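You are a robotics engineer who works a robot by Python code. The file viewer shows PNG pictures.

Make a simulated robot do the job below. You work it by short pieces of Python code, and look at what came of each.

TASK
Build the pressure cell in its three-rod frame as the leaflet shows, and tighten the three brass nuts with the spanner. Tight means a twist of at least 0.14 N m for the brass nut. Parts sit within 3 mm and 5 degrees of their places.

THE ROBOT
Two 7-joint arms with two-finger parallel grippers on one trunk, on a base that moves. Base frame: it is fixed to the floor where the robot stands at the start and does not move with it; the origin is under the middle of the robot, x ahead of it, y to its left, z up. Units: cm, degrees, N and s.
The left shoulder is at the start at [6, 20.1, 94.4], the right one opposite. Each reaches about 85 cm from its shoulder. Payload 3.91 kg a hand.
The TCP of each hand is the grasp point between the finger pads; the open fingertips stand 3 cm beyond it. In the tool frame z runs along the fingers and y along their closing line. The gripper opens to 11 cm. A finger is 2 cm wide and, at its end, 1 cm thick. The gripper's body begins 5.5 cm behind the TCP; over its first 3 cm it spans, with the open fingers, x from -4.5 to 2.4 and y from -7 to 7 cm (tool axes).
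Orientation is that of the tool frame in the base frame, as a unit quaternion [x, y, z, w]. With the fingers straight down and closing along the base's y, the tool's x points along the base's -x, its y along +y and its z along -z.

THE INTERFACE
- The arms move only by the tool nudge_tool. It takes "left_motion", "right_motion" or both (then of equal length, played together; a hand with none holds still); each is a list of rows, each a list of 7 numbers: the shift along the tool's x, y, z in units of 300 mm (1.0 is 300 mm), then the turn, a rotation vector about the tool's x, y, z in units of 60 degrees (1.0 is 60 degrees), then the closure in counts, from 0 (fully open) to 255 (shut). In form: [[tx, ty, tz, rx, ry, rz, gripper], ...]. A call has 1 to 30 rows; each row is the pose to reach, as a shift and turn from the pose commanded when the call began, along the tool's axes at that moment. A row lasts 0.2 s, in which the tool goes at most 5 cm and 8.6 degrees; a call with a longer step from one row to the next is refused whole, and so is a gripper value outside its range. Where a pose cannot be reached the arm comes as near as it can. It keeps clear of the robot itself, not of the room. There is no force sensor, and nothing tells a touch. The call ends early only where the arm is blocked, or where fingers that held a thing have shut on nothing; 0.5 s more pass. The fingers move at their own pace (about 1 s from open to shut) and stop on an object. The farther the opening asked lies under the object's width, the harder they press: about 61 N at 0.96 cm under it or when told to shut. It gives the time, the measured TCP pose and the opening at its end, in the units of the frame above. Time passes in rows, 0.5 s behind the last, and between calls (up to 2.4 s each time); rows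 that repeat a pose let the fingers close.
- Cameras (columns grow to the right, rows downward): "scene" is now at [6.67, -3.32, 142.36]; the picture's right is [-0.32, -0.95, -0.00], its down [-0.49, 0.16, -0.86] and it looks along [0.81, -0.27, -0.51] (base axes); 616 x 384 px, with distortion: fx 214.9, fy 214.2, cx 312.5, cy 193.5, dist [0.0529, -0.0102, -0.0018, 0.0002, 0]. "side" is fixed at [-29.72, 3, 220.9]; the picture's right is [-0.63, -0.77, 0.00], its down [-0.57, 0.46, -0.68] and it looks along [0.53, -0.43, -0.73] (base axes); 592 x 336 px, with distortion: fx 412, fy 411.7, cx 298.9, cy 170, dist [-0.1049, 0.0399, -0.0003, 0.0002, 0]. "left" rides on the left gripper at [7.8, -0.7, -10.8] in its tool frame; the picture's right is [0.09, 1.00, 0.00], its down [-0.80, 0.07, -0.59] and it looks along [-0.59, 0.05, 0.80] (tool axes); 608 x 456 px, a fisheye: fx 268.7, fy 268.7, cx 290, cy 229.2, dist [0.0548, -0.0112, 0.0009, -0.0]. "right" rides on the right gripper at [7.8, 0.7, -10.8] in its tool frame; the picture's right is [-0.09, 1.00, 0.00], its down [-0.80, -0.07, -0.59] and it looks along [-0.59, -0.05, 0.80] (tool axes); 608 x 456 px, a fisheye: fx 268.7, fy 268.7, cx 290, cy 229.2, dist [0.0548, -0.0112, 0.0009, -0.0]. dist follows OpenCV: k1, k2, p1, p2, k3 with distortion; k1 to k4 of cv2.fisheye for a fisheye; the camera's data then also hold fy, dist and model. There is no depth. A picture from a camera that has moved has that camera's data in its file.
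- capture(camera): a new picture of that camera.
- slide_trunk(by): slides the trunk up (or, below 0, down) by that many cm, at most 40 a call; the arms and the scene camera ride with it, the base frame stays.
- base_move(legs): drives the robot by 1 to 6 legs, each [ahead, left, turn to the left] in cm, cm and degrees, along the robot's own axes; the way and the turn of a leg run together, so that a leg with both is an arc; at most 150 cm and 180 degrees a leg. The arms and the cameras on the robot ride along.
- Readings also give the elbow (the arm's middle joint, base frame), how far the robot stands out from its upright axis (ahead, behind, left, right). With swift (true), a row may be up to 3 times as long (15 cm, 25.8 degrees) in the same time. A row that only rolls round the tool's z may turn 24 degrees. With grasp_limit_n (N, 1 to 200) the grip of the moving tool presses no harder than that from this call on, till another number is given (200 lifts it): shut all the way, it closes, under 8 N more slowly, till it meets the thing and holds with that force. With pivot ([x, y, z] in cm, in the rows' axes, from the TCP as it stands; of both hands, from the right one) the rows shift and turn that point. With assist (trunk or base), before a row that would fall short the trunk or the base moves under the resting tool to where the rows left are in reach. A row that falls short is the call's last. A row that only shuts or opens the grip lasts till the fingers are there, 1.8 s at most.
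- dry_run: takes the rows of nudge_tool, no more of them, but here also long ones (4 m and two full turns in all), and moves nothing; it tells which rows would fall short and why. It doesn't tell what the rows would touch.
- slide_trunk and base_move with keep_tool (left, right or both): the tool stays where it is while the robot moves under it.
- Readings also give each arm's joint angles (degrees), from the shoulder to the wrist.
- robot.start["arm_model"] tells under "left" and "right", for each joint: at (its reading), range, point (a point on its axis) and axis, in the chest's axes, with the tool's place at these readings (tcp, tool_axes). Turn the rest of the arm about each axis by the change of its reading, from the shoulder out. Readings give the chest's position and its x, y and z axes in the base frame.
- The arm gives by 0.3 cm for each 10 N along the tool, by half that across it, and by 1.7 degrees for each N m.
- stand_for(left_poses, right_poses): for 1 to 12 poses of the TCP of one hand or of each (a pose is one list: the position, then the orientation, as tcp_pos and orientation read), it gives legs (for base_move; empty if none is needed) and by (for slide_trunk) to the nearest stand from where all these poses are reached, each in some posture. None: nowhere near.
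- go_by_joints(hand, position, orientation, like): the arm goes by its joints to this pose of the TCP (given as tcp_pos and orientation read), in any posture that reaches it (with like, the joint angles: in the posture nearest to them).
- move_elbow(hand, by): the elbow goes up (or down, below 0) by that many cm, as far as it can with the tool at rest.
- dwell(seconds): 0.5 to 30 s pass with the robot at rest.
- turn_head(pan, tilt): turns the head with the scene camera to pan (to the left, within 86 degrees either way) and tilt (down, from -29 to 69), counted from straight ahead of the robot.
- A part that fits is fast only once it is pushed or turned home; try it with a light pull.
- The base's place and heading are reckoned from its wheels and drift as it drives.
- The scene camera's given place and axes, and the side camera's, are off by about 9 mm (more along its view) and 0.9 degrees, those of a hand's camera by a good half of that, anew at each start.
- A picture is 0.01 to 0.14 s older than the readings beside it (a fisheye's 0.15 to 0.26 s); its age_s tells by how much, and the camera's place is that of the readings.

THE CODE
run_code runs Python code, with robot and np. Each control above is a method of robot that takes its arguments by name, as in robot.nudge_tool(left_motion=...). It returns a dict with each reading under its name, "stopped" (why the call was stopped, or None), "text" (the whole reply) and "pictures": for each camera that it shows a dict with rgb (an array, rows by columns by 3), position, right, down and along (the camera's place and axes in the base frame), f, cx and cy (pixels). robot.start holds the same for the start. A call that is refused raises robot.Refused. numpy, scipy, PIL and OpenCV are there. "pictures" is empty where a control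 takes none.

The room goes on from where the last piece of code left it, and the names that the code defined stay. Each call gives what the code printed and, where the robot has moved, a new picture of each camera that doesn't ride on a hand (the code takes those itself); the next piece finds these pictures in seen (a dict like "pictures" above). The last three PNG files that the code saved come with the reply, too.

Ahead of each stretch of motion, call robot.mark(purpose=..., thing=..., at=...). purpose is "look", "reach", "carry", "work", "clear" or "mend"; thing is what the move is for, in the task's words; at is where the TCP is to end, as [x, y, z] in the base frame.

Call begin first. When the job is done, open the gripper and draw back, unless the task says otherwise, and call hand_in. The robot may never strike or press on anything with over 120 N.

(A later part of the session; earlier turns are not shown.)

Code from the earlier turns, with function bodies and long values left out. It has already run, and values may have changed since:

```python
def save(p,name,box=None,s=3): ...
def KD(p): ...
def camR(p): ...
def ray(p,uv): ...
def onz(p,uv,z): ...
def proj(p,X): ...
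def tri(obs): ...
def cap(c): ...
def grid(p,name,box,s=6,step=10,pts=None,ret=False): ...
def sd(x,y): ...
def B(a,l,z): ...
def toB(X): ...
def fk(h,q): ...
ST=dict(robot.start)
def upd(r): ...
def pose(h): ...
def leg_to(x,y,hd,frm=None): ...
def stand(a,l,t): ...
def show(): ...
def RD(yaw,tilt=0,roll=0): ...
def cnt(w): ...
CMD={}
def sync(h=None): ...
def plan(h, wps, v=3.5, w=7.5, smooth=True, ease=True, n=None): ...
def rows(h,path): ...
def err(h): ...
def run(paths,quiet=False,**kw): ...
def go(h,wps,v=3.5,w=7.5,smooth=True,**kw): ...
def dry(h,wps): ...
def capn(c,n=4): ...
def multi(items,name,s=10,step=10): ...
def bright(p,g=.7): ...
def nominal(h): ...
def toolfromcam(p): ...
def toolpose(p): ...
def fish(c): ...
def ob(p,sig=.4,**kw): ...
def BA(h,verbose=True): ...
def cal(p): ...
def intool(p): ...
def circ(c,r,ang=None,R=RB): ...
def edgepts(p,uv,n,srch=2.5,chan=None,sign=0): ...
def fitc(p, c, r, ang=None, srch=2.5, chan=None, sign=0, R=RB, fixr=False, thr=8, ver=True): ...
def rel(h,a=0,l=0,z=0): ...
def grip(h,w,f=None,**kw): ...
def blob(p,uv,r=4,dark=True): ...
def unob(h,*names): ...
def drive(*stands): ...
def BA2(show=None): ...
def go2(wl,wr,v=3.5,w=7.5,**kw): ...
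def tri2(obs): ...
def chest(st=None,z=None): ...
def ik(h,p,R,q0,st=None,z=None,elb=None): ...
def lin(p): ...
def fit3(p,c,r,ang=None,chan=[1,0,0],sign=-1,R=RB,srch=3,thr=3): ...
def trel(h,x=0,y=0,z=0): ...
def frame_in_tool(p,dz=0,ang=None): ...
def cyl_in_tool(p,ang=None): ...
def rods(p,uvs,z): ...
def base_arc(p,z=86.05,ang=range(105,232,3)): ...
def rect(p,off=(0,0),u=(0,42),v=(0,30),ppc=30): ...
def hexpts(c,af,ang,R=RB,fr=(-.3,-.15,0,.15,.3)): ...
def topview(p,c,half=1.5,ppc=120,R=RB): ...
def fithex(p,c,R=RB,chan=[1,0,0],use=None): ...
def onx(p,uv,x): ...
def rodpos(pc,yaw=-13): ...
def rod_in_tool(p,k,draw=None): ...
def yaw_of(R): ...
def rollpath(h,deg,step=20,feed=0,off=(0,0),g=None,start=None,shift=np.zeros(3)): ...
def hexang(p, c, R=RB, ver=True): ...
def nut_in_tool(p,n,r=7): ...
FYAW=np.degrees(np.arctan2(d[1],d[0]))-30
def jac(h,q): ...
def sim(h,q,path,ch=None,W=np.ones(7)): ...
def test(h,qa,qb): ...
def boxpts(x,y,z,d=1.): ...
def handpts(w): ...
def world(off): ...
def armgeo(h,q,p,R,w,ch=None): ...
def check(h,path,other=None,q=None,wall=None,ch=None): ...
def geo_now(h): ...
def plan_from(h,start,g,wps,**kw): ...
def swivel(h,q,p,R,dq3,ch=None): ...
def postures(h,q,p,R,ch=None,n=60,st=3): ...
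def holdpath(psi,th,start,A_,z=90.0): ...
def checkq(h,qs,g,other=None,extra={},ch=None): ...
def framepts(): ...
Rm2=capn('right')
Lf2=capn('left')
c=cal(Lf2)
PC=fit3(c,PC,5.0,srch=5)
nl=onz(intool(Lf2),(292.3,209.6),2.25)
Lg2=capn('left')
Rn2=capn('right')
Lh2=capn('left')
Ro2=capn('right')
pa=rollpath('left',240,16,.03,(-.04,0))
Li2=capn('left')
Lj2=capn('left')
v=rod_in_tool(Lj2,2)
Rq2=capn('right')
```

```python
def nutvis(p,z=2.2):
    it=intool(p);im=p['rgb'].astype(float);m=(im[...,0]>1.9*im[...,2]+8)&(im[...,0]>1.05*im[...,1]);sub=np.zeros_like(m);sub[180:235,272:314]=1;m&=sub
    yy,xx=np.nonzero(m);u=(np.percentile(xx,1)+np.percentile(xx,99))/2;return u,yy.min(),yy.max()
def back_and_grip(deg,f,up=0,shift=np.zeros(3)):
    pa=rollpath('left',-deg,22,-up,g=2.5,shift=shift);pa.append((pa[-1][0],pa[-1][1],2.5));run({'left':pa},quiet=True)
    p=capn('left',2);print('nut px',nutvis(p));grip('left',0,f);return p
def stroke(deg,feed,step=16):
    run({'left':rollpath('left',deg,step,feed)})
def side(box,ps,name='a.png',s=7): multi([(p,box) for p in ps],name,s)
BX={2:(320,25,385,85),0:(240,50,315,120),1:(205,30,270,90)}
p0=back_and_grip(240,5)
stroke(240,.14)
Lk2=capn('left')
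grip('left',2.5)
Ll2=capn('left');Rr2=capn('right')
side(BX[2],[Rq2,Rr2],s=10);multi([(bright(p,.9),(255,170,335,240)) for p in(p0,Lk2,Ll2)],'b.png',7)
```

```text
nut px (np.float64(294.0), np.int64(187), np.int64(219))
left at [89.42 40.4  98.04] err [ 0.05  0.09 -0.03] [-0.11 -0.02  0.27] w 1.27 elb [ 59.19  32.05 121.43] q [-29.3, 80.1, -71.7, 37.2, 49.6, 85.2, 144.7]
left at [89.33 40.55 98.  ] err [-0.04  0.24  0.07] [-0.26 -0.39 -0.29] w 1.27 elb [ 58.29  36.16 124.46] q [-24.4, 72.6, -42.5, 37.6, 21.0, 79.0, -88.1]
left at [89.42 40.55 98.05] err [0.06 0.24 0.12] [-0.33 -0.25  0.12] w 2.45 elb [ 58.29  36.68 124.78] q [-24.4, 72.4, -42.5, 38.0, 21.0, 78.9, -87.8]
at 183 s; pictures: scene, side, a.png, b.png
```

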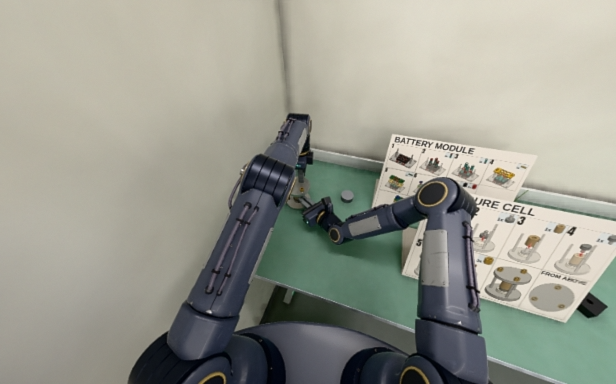

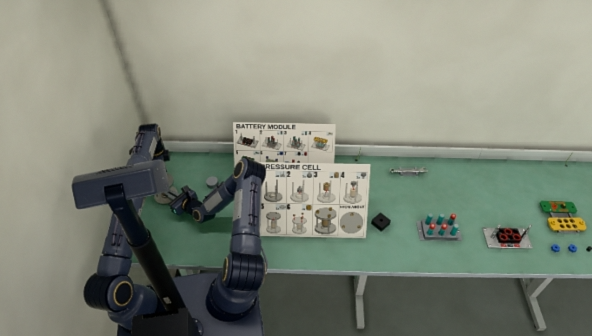

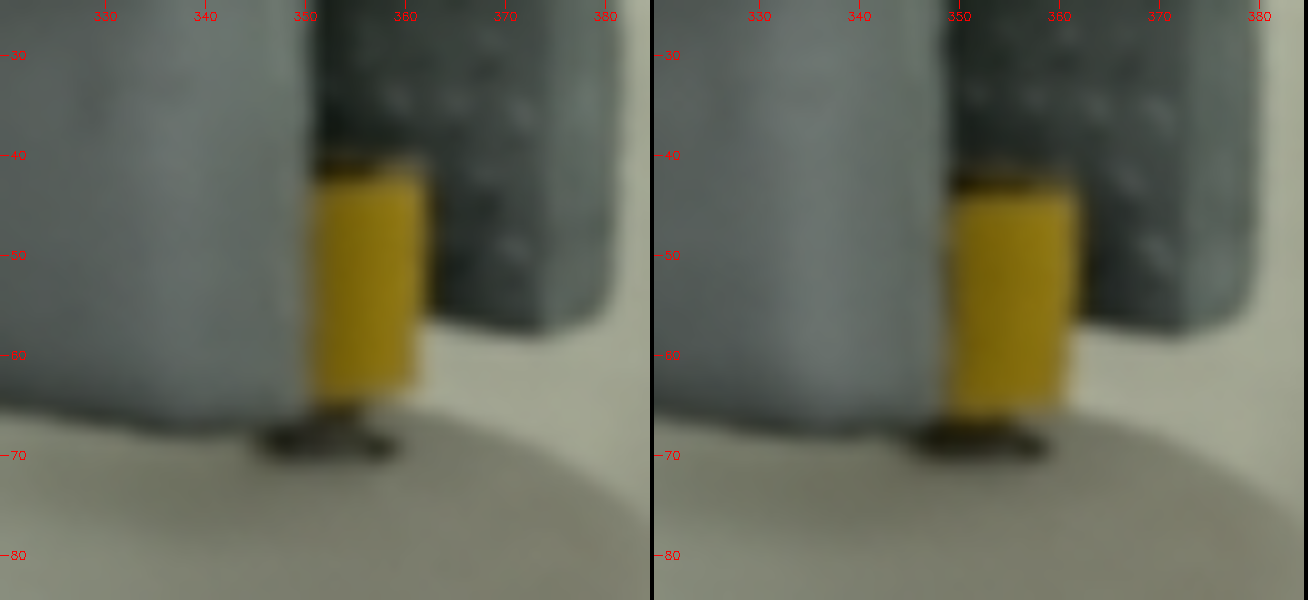

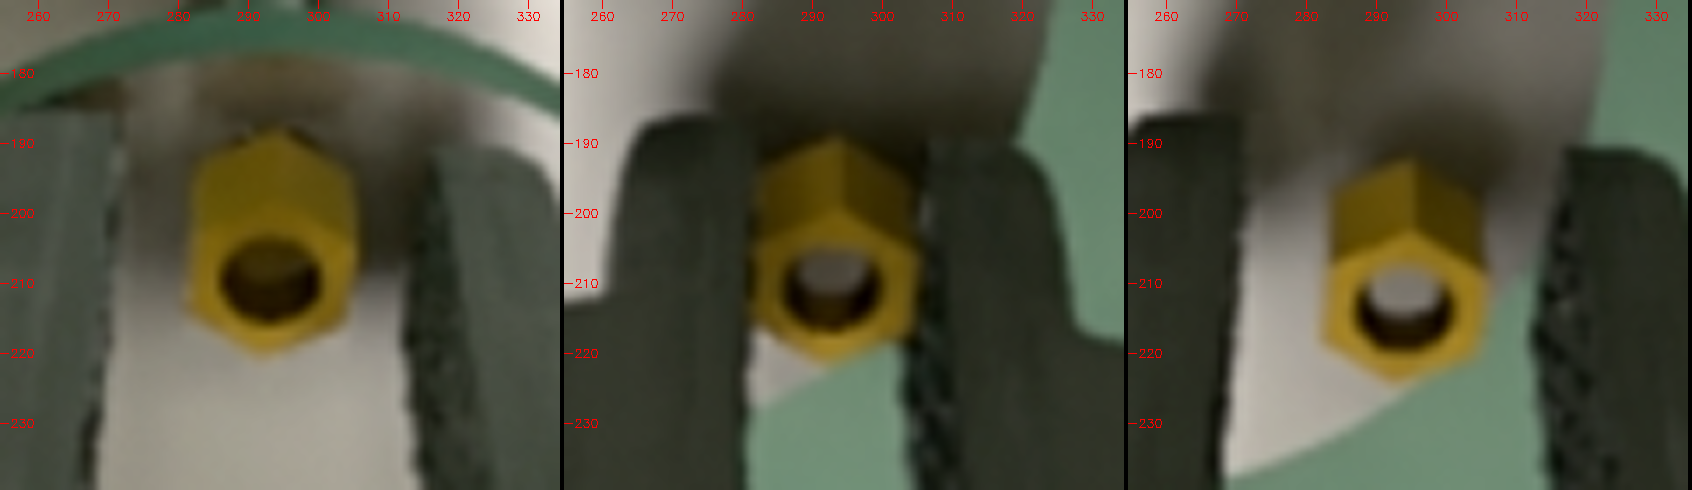

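```python
def topv(p,u0,u1,v0,v1):
    im=lin(p)['rgb'][v0:v1,u0:u1];f=(im[...,0]-im[...,2]).mean(1);g=np.gradient(f);out=[]
    for s in(1,-1):
        i=np.argmax(s*g);w=np.clip(s*g[max(i-2,0):i+3],0,None);out.append(round(v0+(w*np.arange(max(i-2,0),max(i-2,0)+len(w))).sum()/w.sum(),2))
    return out
ims=[Rq2,Rr2];ls=[]
for i in range(2):
    back_and_grip(240,4,up=.04);stroke(240,.08);ls.append(capn('left',2));grip('left',2.5,quiet=True);ims.append(capn('right'));ls.append(capn('left',2))
print([topv(p,354,359,35,75) for p in ims])
side(BX[2],ims[1:],s=9);multi([(bright(p,.9),(255,170,335,240)) for p in ls],'b.png',5)
```

```text
nut px (np.float64(293.0), np.int64(188), np.int64(220))
left at [89.28 40.54 97.99] err [-0.09  0.23  0.02] [-0.07 -0.25  0.02] w 1.28 elb [ 58.98  32.1  121.62] q [-29.5, 79.8, -70.7, 37.8, 48.6, 84.4, 144.5]
left at [89.4  40.32 97.96] err [0.04 0.01 0.07] [-0.33 -0.25 -0.65] w 1.28 elb [ 58.35  36.25 124.3 ] q [-24.5, 72.7, -43.1, 37.5, 21.5, 79.2, -88.4]
nut px (np.float64(294.0), np.int64(181), np.int64(221))
left at [89.45 40.41 98.06] err [0.09 0.09 0.13] [-0.04  0.23  0.27] w 1.25 elb [ 59.33  31.95 121.17] q [-29.3, 80.6, -72.7, 37.0, 50.6, 85.6, 144.6]
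left at [89.5  40.3  97.78] err [ 0.14 -0.01 -0.07] [-0.3  -0.5   0.02] w 1.25 elb [ 58.49  36.15 124.4 ] q [-24.5, 72.6, -42.9, 37.9, 21.4, 78.7, -87.9]
[[np.float64(42.86), np.float64(64.21)], [np.float64(44.24), np.float64(65.86)], [np.float64(45.84), np.float64(66.91)], [np.float64(47.23), np.float64(67.96)]]
at 200 s; pictures: scene, side, a.png, b.png
```

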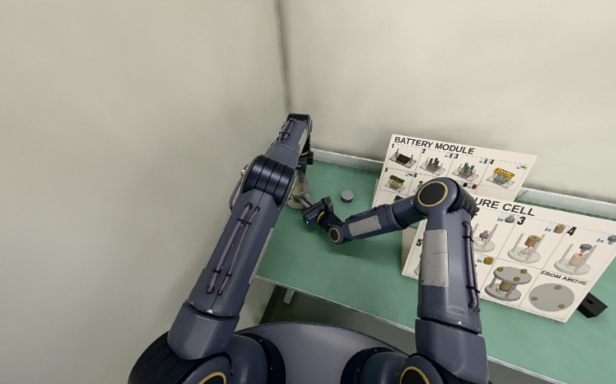

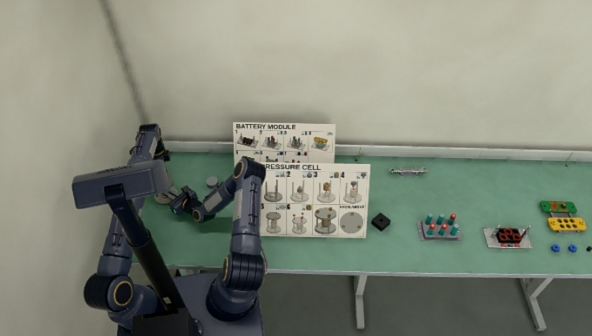

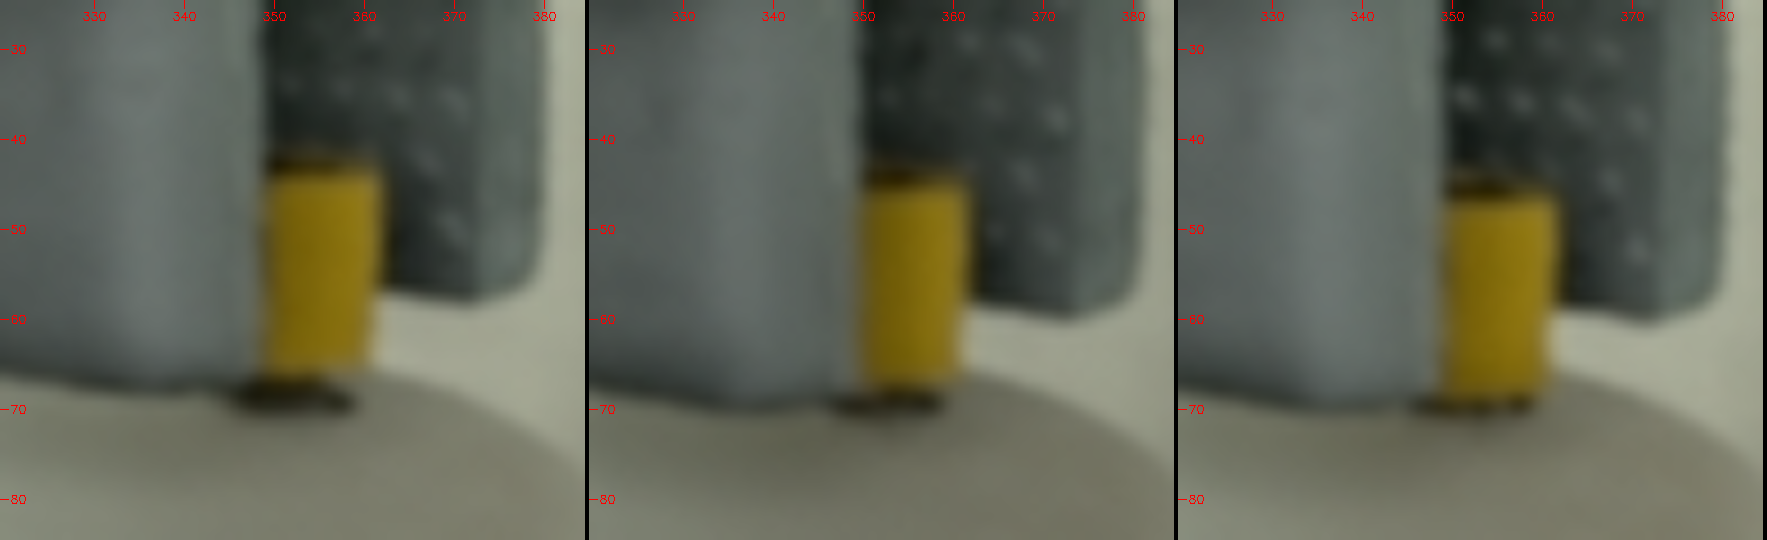

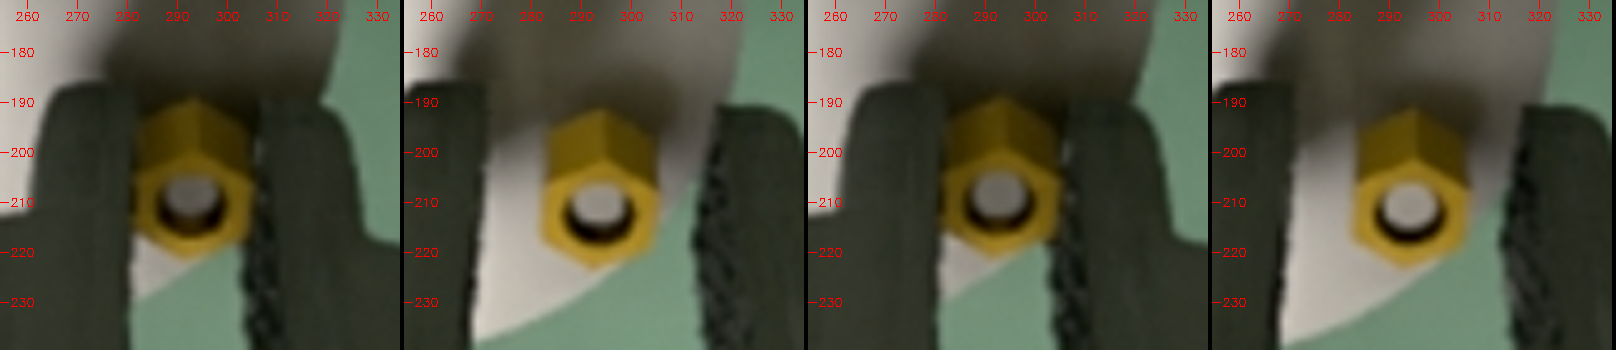

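```python
def plate_edges(p):
    out=[]
    for u,v in((215,128),(250,137),(330,132),(365,121)):
        e,s=edgepts(lin(p),np.array([[u+k,v] for k in(-2,0,2)],float),np.array([[0,1.]]*3),5,None);out.append(round(float(e[:,1].mean()),2))
    return np.array(out)
print(plate_edges(Rm2),plate_edges(Rq2),plate_edges(ims[-1]))
def creep(steps,ref=None):
    ref=plate_edges(capn('right',2)) if ref is None else ref;tot=0
    for d in steps:
        run({'left':rollpath('left',d,12,d/360*.125)},quiet=True);tot+=d;r=capn('right',2);e=plate_edges(r)-ref
        print(tot,'w',ST['left_width'],'err',*err('left'),'plate',e)
        if ST['left_width']>1.33 or np.ptp(e)>.9: return True
    return False
back_and_grip(240,4,up=.1)
hit=creep([100,35,35,35,35])
Lm2=capn('left');Rs2=capn('right')
multi([(Rs2,(190,20,400,150)),(bright(Lm2,.9),(255,150,335,260))],'a.png',6)
```

```text
[130.07 139.87 132.73 122.47] [130.07 137.53 132.67 122.07] [130.13 139.13 132.67 122.07]
nut px (np.float64(294.0), np.int64(181), np.int64(220))
left at [89.28 40.52 97.97] err [-0.08  0.21  0.02] [-0.11 -0.02  0.02] w 1.27 elb [ 59.11  32.05 121.35] q [-29.3, 80.0, -71.0, 37.3, 48.8, 84.8, 144.6]
100 w 1.27 err [ 0.25  0.27 -0.01] [-0.22 -0.27 -0.27] plate [ 0.07 -0.54  0.46  0.14]
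at 206 s; pictures: scene, side, a.png
```

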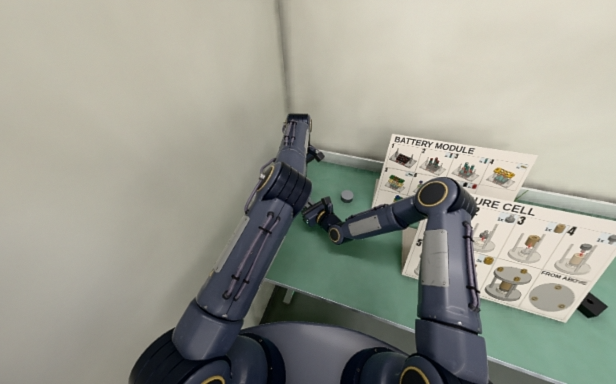

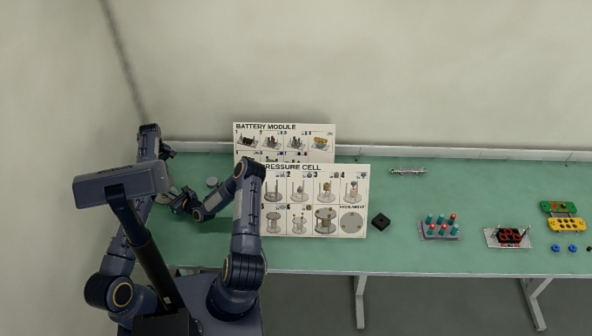

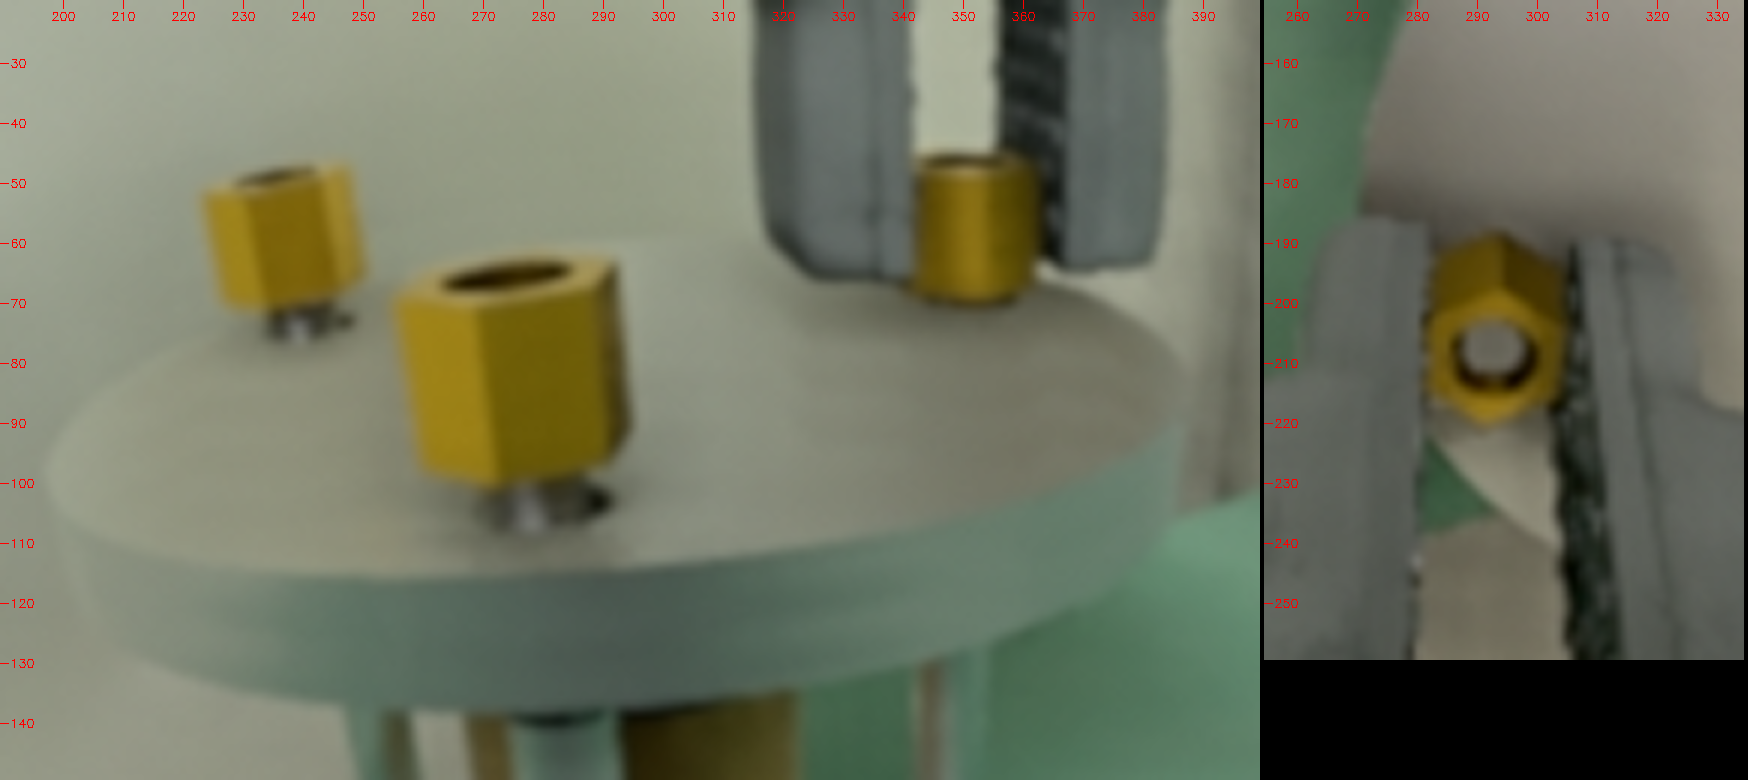

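```python
def plate_edges(p):
    out=[]
    for u,v,s_ in((220,111,.25),(260,115,0),(320,112,-.12),(365,101,-.35)):
        e,s=edgepts(p,np.array([[u+k,v+s_*k] for k in range(-8,9)],float),np.array([[0,1.]]*17),4,[1,0,0],-1);out.append(round(float(e[:,1].mean()),2))
    return np.array(out)
for p in (Rm2,Rq2,ims[-1],Rs2): print(plate_edges(p))
hit=creep([45,45,50])
Lm2=capn('left');Rs2=capn('right')
multi([(Rs2,(190,20,400,150)),(bright(Lm2,.9),(255,150,335,260))],'a.png',6)
```

```text
[112.87 115.73 111.24 101.36]
[112.84 115.72 111.12 101.19]
[112.93 115.71 111.09 101.05]
[112.91 115.76 111.18 101.02]
45 w 1.27 err [0.24 0.2  0.  ] [-0.03 -0.67 -0.04] plate [ 0.07  0.03 -0.06  0.  ]
90 w 1.27 err [ 0.2   0.07 -0.02] [-0.32 -0.26 -0.25] plate [-0.11 -0.05 -0.02 -0.37]
140 w 1.27 err [ 0.16  0.07 -0.02] [-0.37 -0.36 -0.39] plate [0.06 0.04 0.05 0.09]
at 209 s; pictures: scene, side, a.png
```

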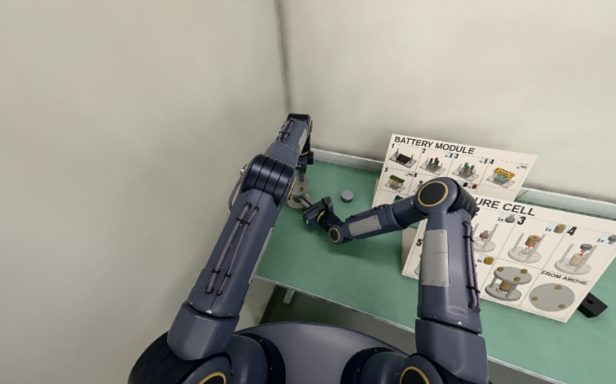

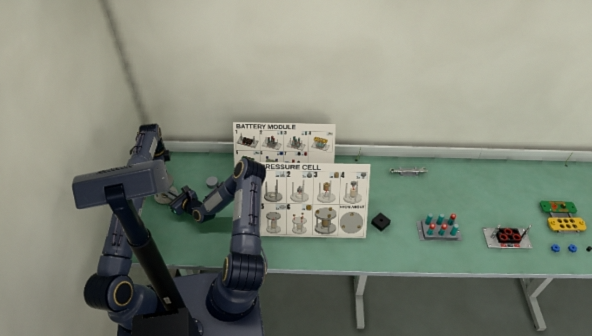

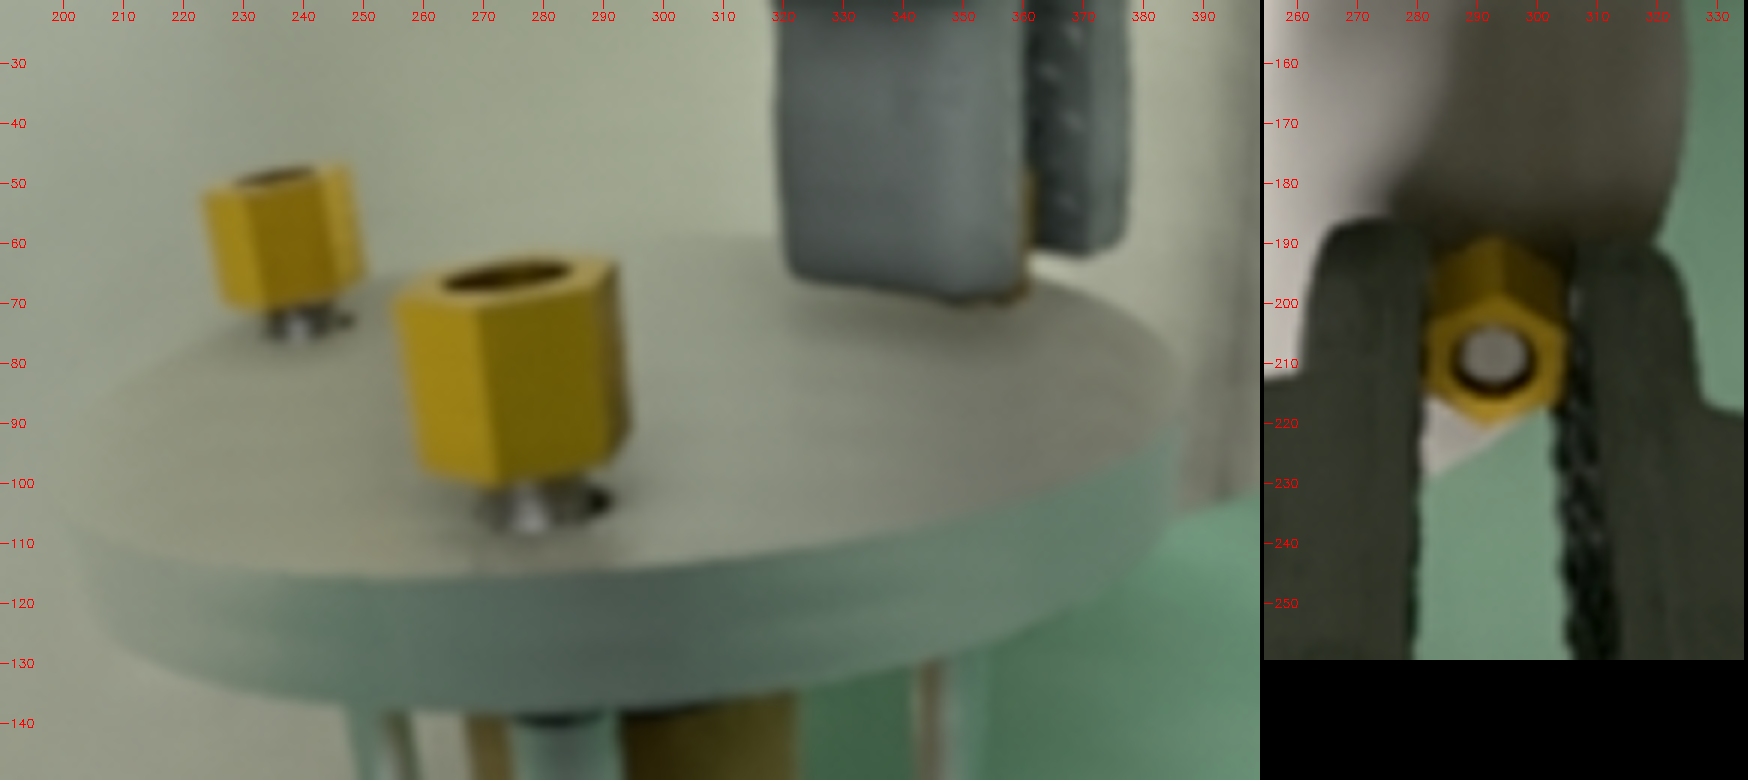

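```python
grip('left',2.5,quiet=True);ims.append(capn('right'));print([topv(p,354,359,35,75) for p in ims])
REF=plate_edges(ims[-1])
back_and_grip(180,4,up=.05)
Rt2=capn('right')
hit=creep([30,30,30],REF)
Lm2=capn('left');Rs2=capn('right')
multi([(Rs2,(190,20,400,150)),(bright(Lm2,.9),(255,150,335,260))],'a.png',6);side(BX[2],ims[-2:]+[Rs2],'b.png',9)
```

```text
[[np.float64(42.86), np.float64(64.21)], [np.float64(44.24), np.float64(65.86)], [np.float64(45.84), np.float64(66.91)], [np.float64(47.23), np.float64(67.96)], [np.float64(48.74), np.float64(68.82)]]
nut px (np.float64(292.5), np.int64(188), np.int64(218))
left at [89.45 40.51 97.9 ] err [ 0.09  0.2  -0.01] [ 0.07 -0.15 -0.13] w 1.27 elb [ 58.95  32.88 121.81] q [-28.6, 78.5, -65.7, 37.2, 43.5, 83.5, 85.8]
30 w 1.27 err [ 0.11  0.2  -0.01] [ 0.06 -0.32  0.16] plate [-0.03  0.12  0.17  0.  ]
60 w 1.27 err [ 0.12  0.19 -0.01] [-0.04 -0.48  0.28] plate [-0.21  0.09  0.11  0.04]
90 w 1.27 err [ 0.11  0.15 -0.01] [-0.26 -0.51  0.1 ] plate [ 0.04  0.12  0.03 -1.09]
at 217 s; pictures: scene, side, a.png, b.png
```

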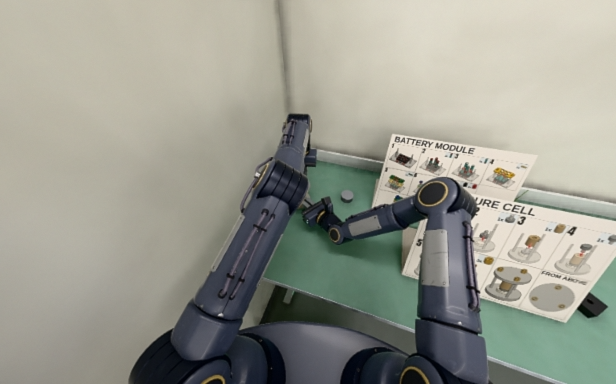

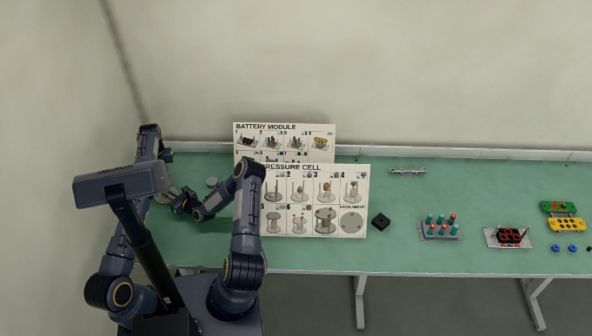

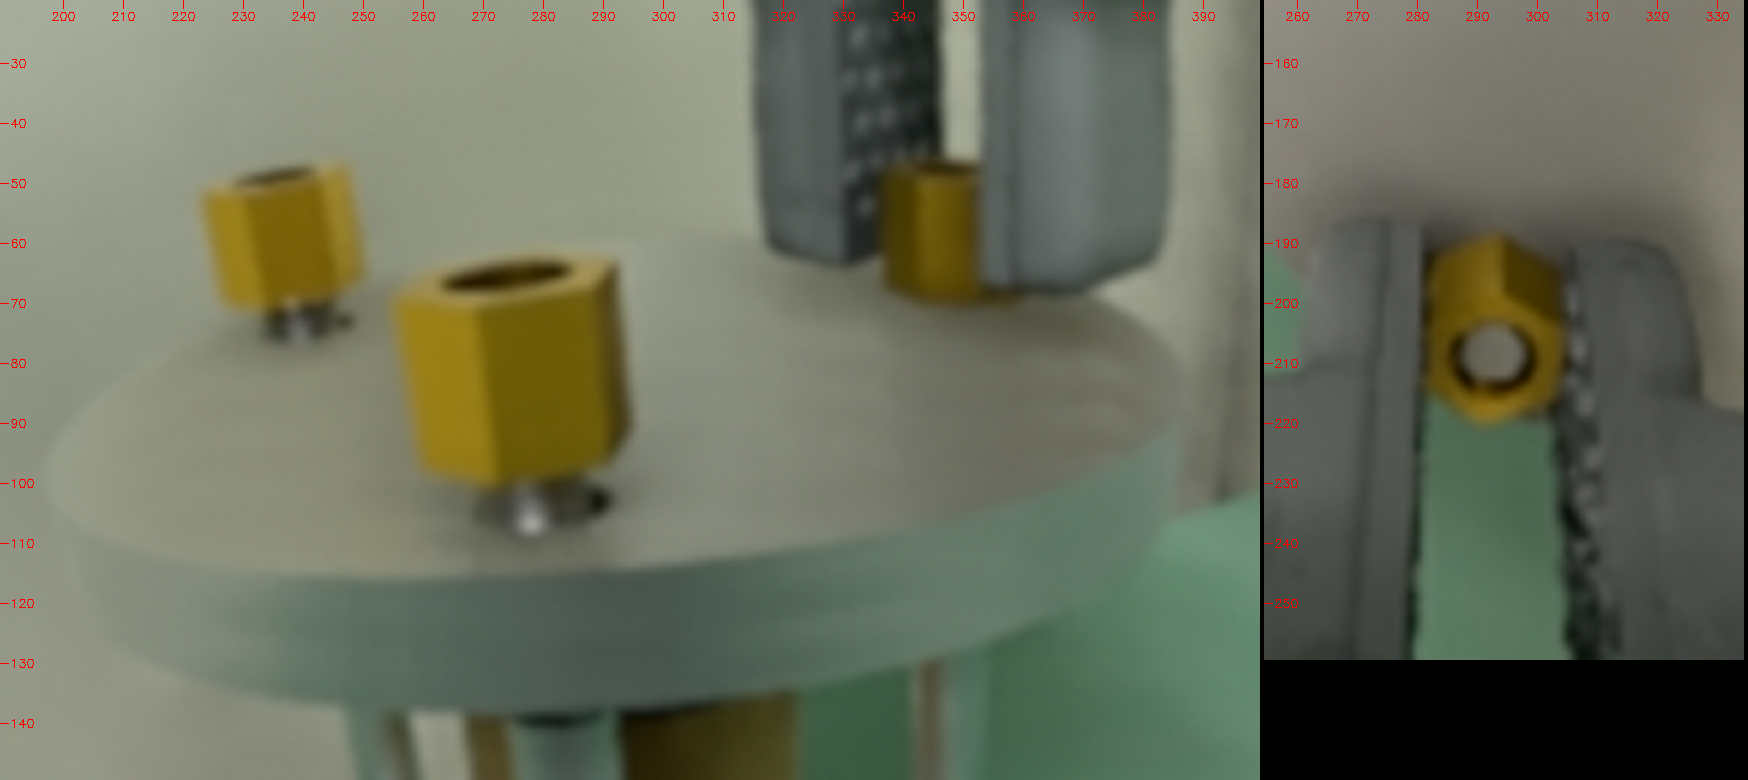

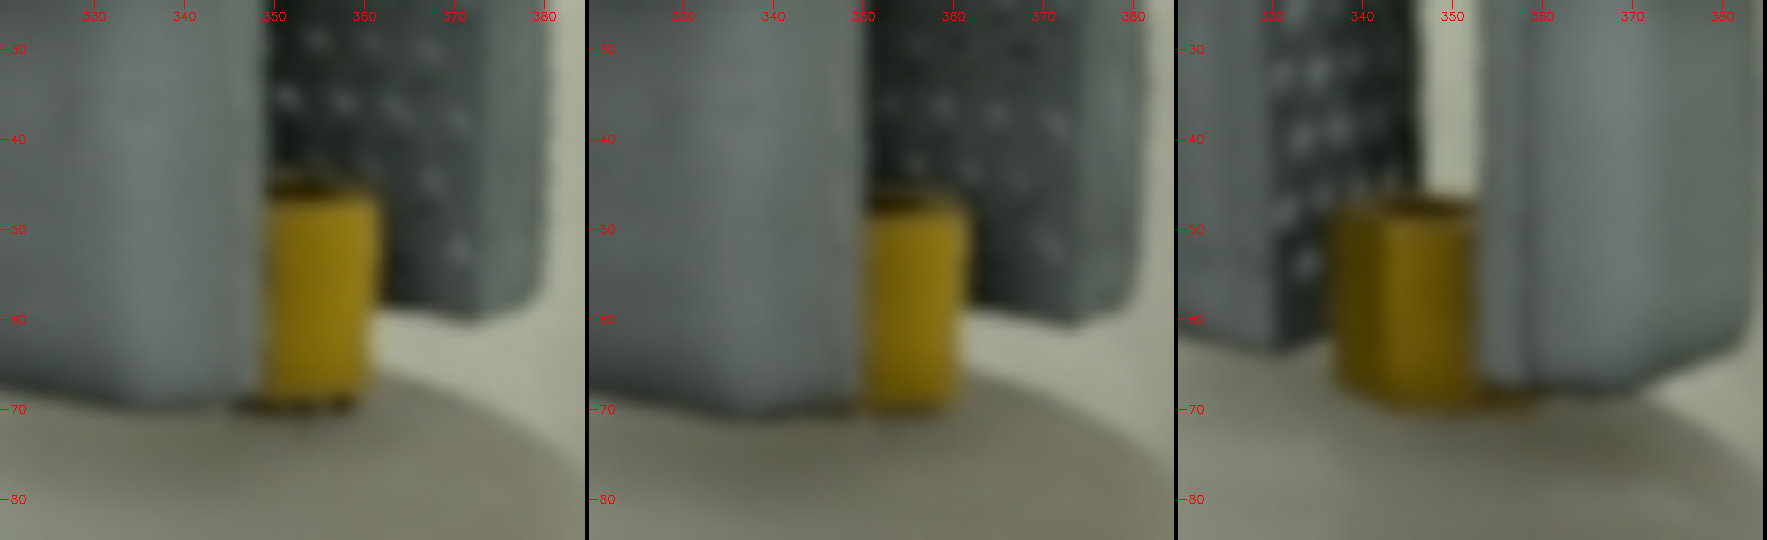

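```python
_pe=plate_edges
def plate_edges(p): return _pe(p)[:3]
REF=REF[:3]
hit=creep([22,22,23,23],REF)
Lm2=capn('left');Rs2=capn('right')
multi([(Rs2,(190,20,400,150)),(bright(Lm2,.9),(255,150,335,260))],'a.png',6)
```

```text
22 w 1.27 err [ 0.1   0.14 -0.  ] [-0.02 -0.36 -0.14] plate [-0.06  0.02 -0.07]
44 w 1.27 err [0.09 0.06 0.19] [ 0.    0.   -0.26] plate [-0.11 -0.02  0.05]
67 w 1.27 err [0.07 0.07 0.2 ] [-0.13 -0.1  -0.24] plate [-0.06  0.02  0.14]
90 w 1.27 err [0.07 0.07 0.2 ] [-0.11 -0.32 -0.13] plate [-0.19  0.12  0.09]
at 220 s; pictures: scene, side, a.png
```

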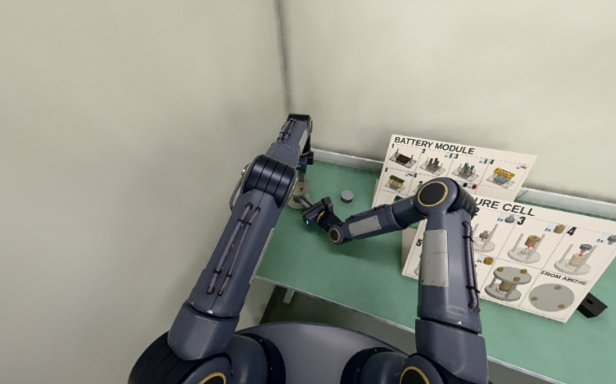

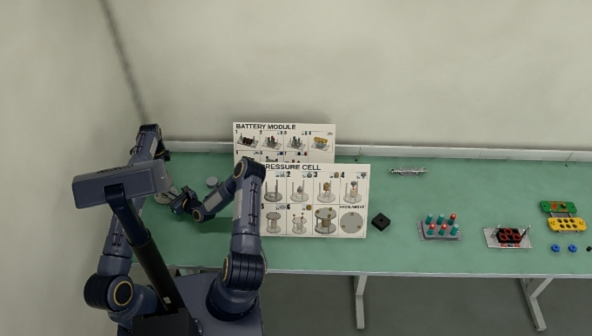

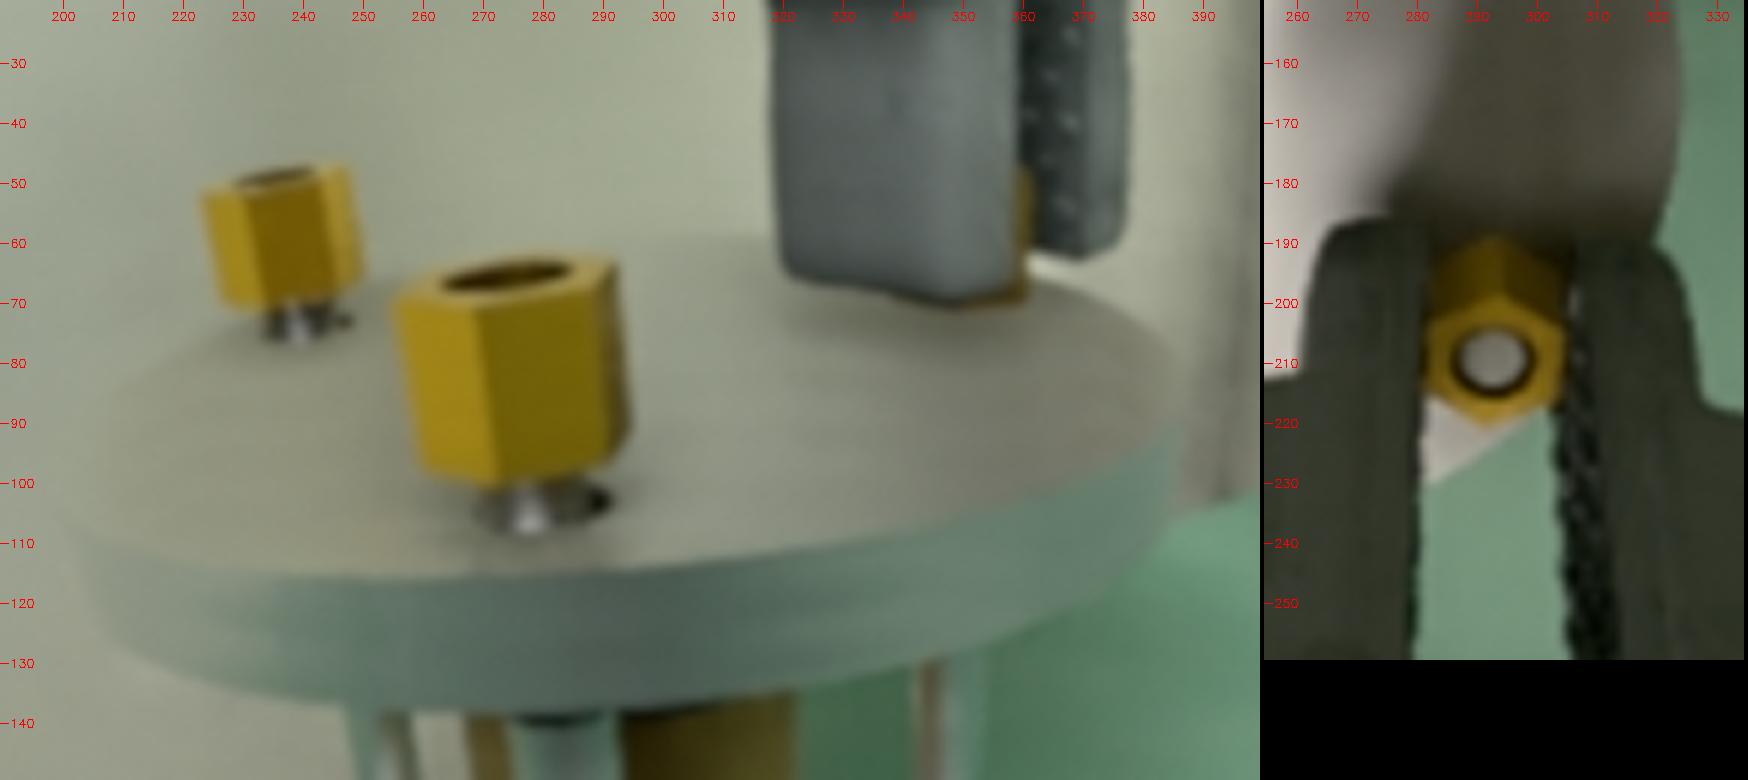

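```python
grip('left',2.5,quiet=True);ims.append(capn('right'));print([topv(p,354,359,35,75) for p in ims]);print(_pe(ims[-1]),_pe(ims[-2]),_pe(ims[0]))
Ln2=capn('left')
side((335,35,375,80),ims[-3:],'b.png',14);multi([(bright(Ln2,.9),(265,175,325,235))],'a.png',10)
```

```text
[[np.float64(42.86), np.float64(64.21)], [np.float64(44.24), np.float64(65.86)], [np.float64(45.84), np.float64(66.91)], [np.float64(47.23), np.float64(67.96)], [np.float64(48.74), np.float64(68.82)], [np.float64(49.8), np.float64(67.88)]]
[112.83 115.72 111.11 100.9 ] [113.02 115.73 111.15 101.21] [112.84 115.72 111.12 101.19]
at 221 s; pictures: scene, side, b.png, a.png
```

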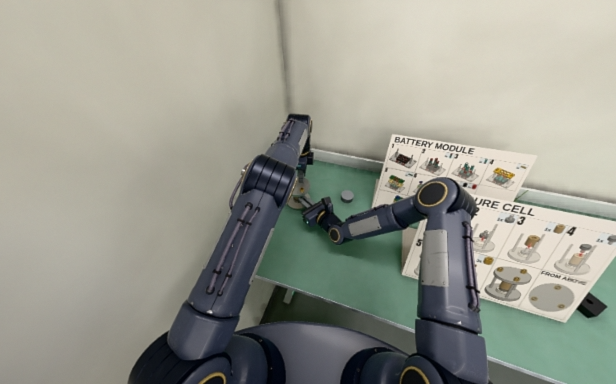

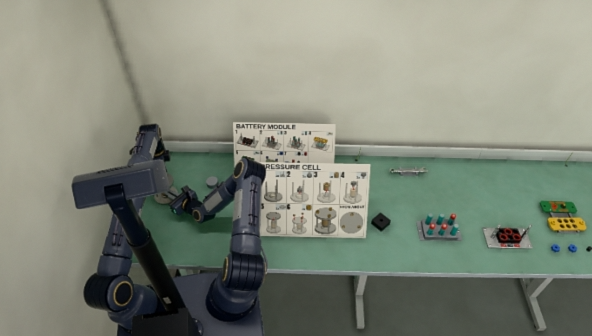

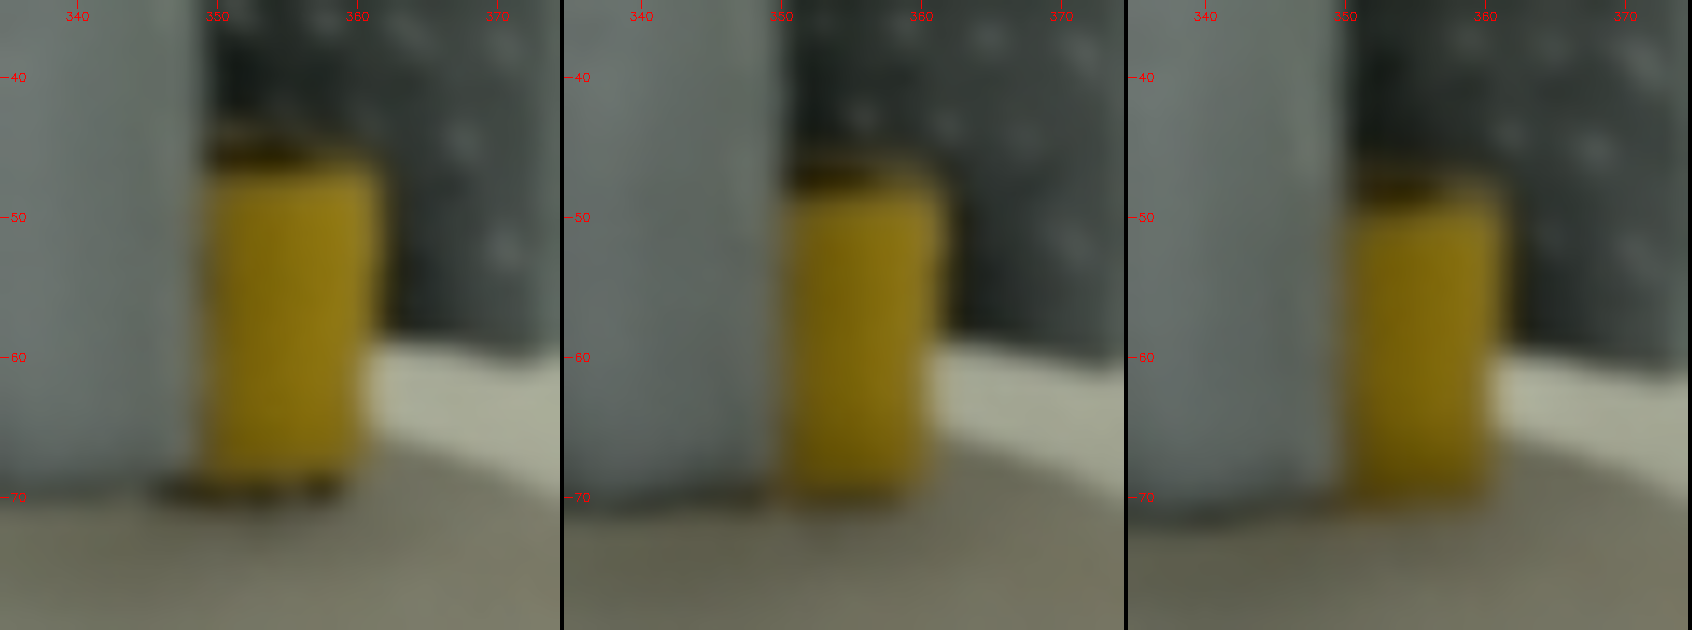

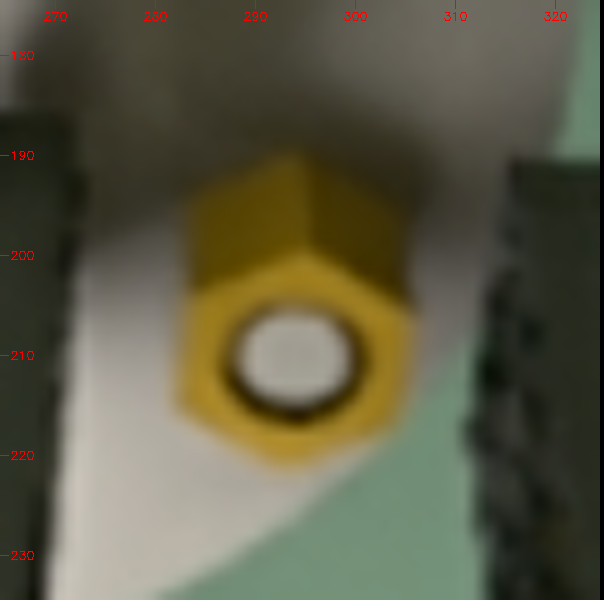

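```python
back_and_grip(180,4,up=.05)
hit=creep([25,20,20,20,20,25],REF)
Lm2=capn('left');Rs2=capn('right')
multi([(Rs2,(190,20,400,150)),(bright(Lm2,.9),(255,150,335,260))],'a.png',6)
```

```text
nut px (np.float64(291.5), np.int64(188), np.int64(218))
left at [89.43 40.58 98.03] err [0.06 0.27 0.13] [-0.08 -0.22  0.12] w 1.28 elb [ 59.05  32.57 122.05] q [-28.6, 78.3, -65.5, 37.5, 43.4, 83.2, 85.9]
25 w 1.29 err [0.1  0.26 0.13] [ 0.17 -0.38  0.17] plate [-0.2   0.02  0.06]
45 w 1.29 err [0.14 0.23 0.13] [ 0.33 -0.14  0.21] plate [-0.05  0.07  0.2 ]
65 w 1.3 err [0.27 0.11 0.1 ] [-0.11 -0.23  0.13] plate [-0.12  0.05  0.14]
85 w 1.3 err [0.27 0.08 0.1 ] [-0.25 -0.26  0.18] plate [-0.12  0.07  0.1 ]
105 w 1.3 err [0.26 0.05 0.1 ] [-0.29 -0.22  0.04] plate [-0.91 -0.84 -0.65]
130 w 1.28 err [0.19 0.16 0.04] [-0.3  -0.49  0.  ] plate [-1.29 -1.05 -1.02]
at 230 s; pictures: scene, side, a.png
```

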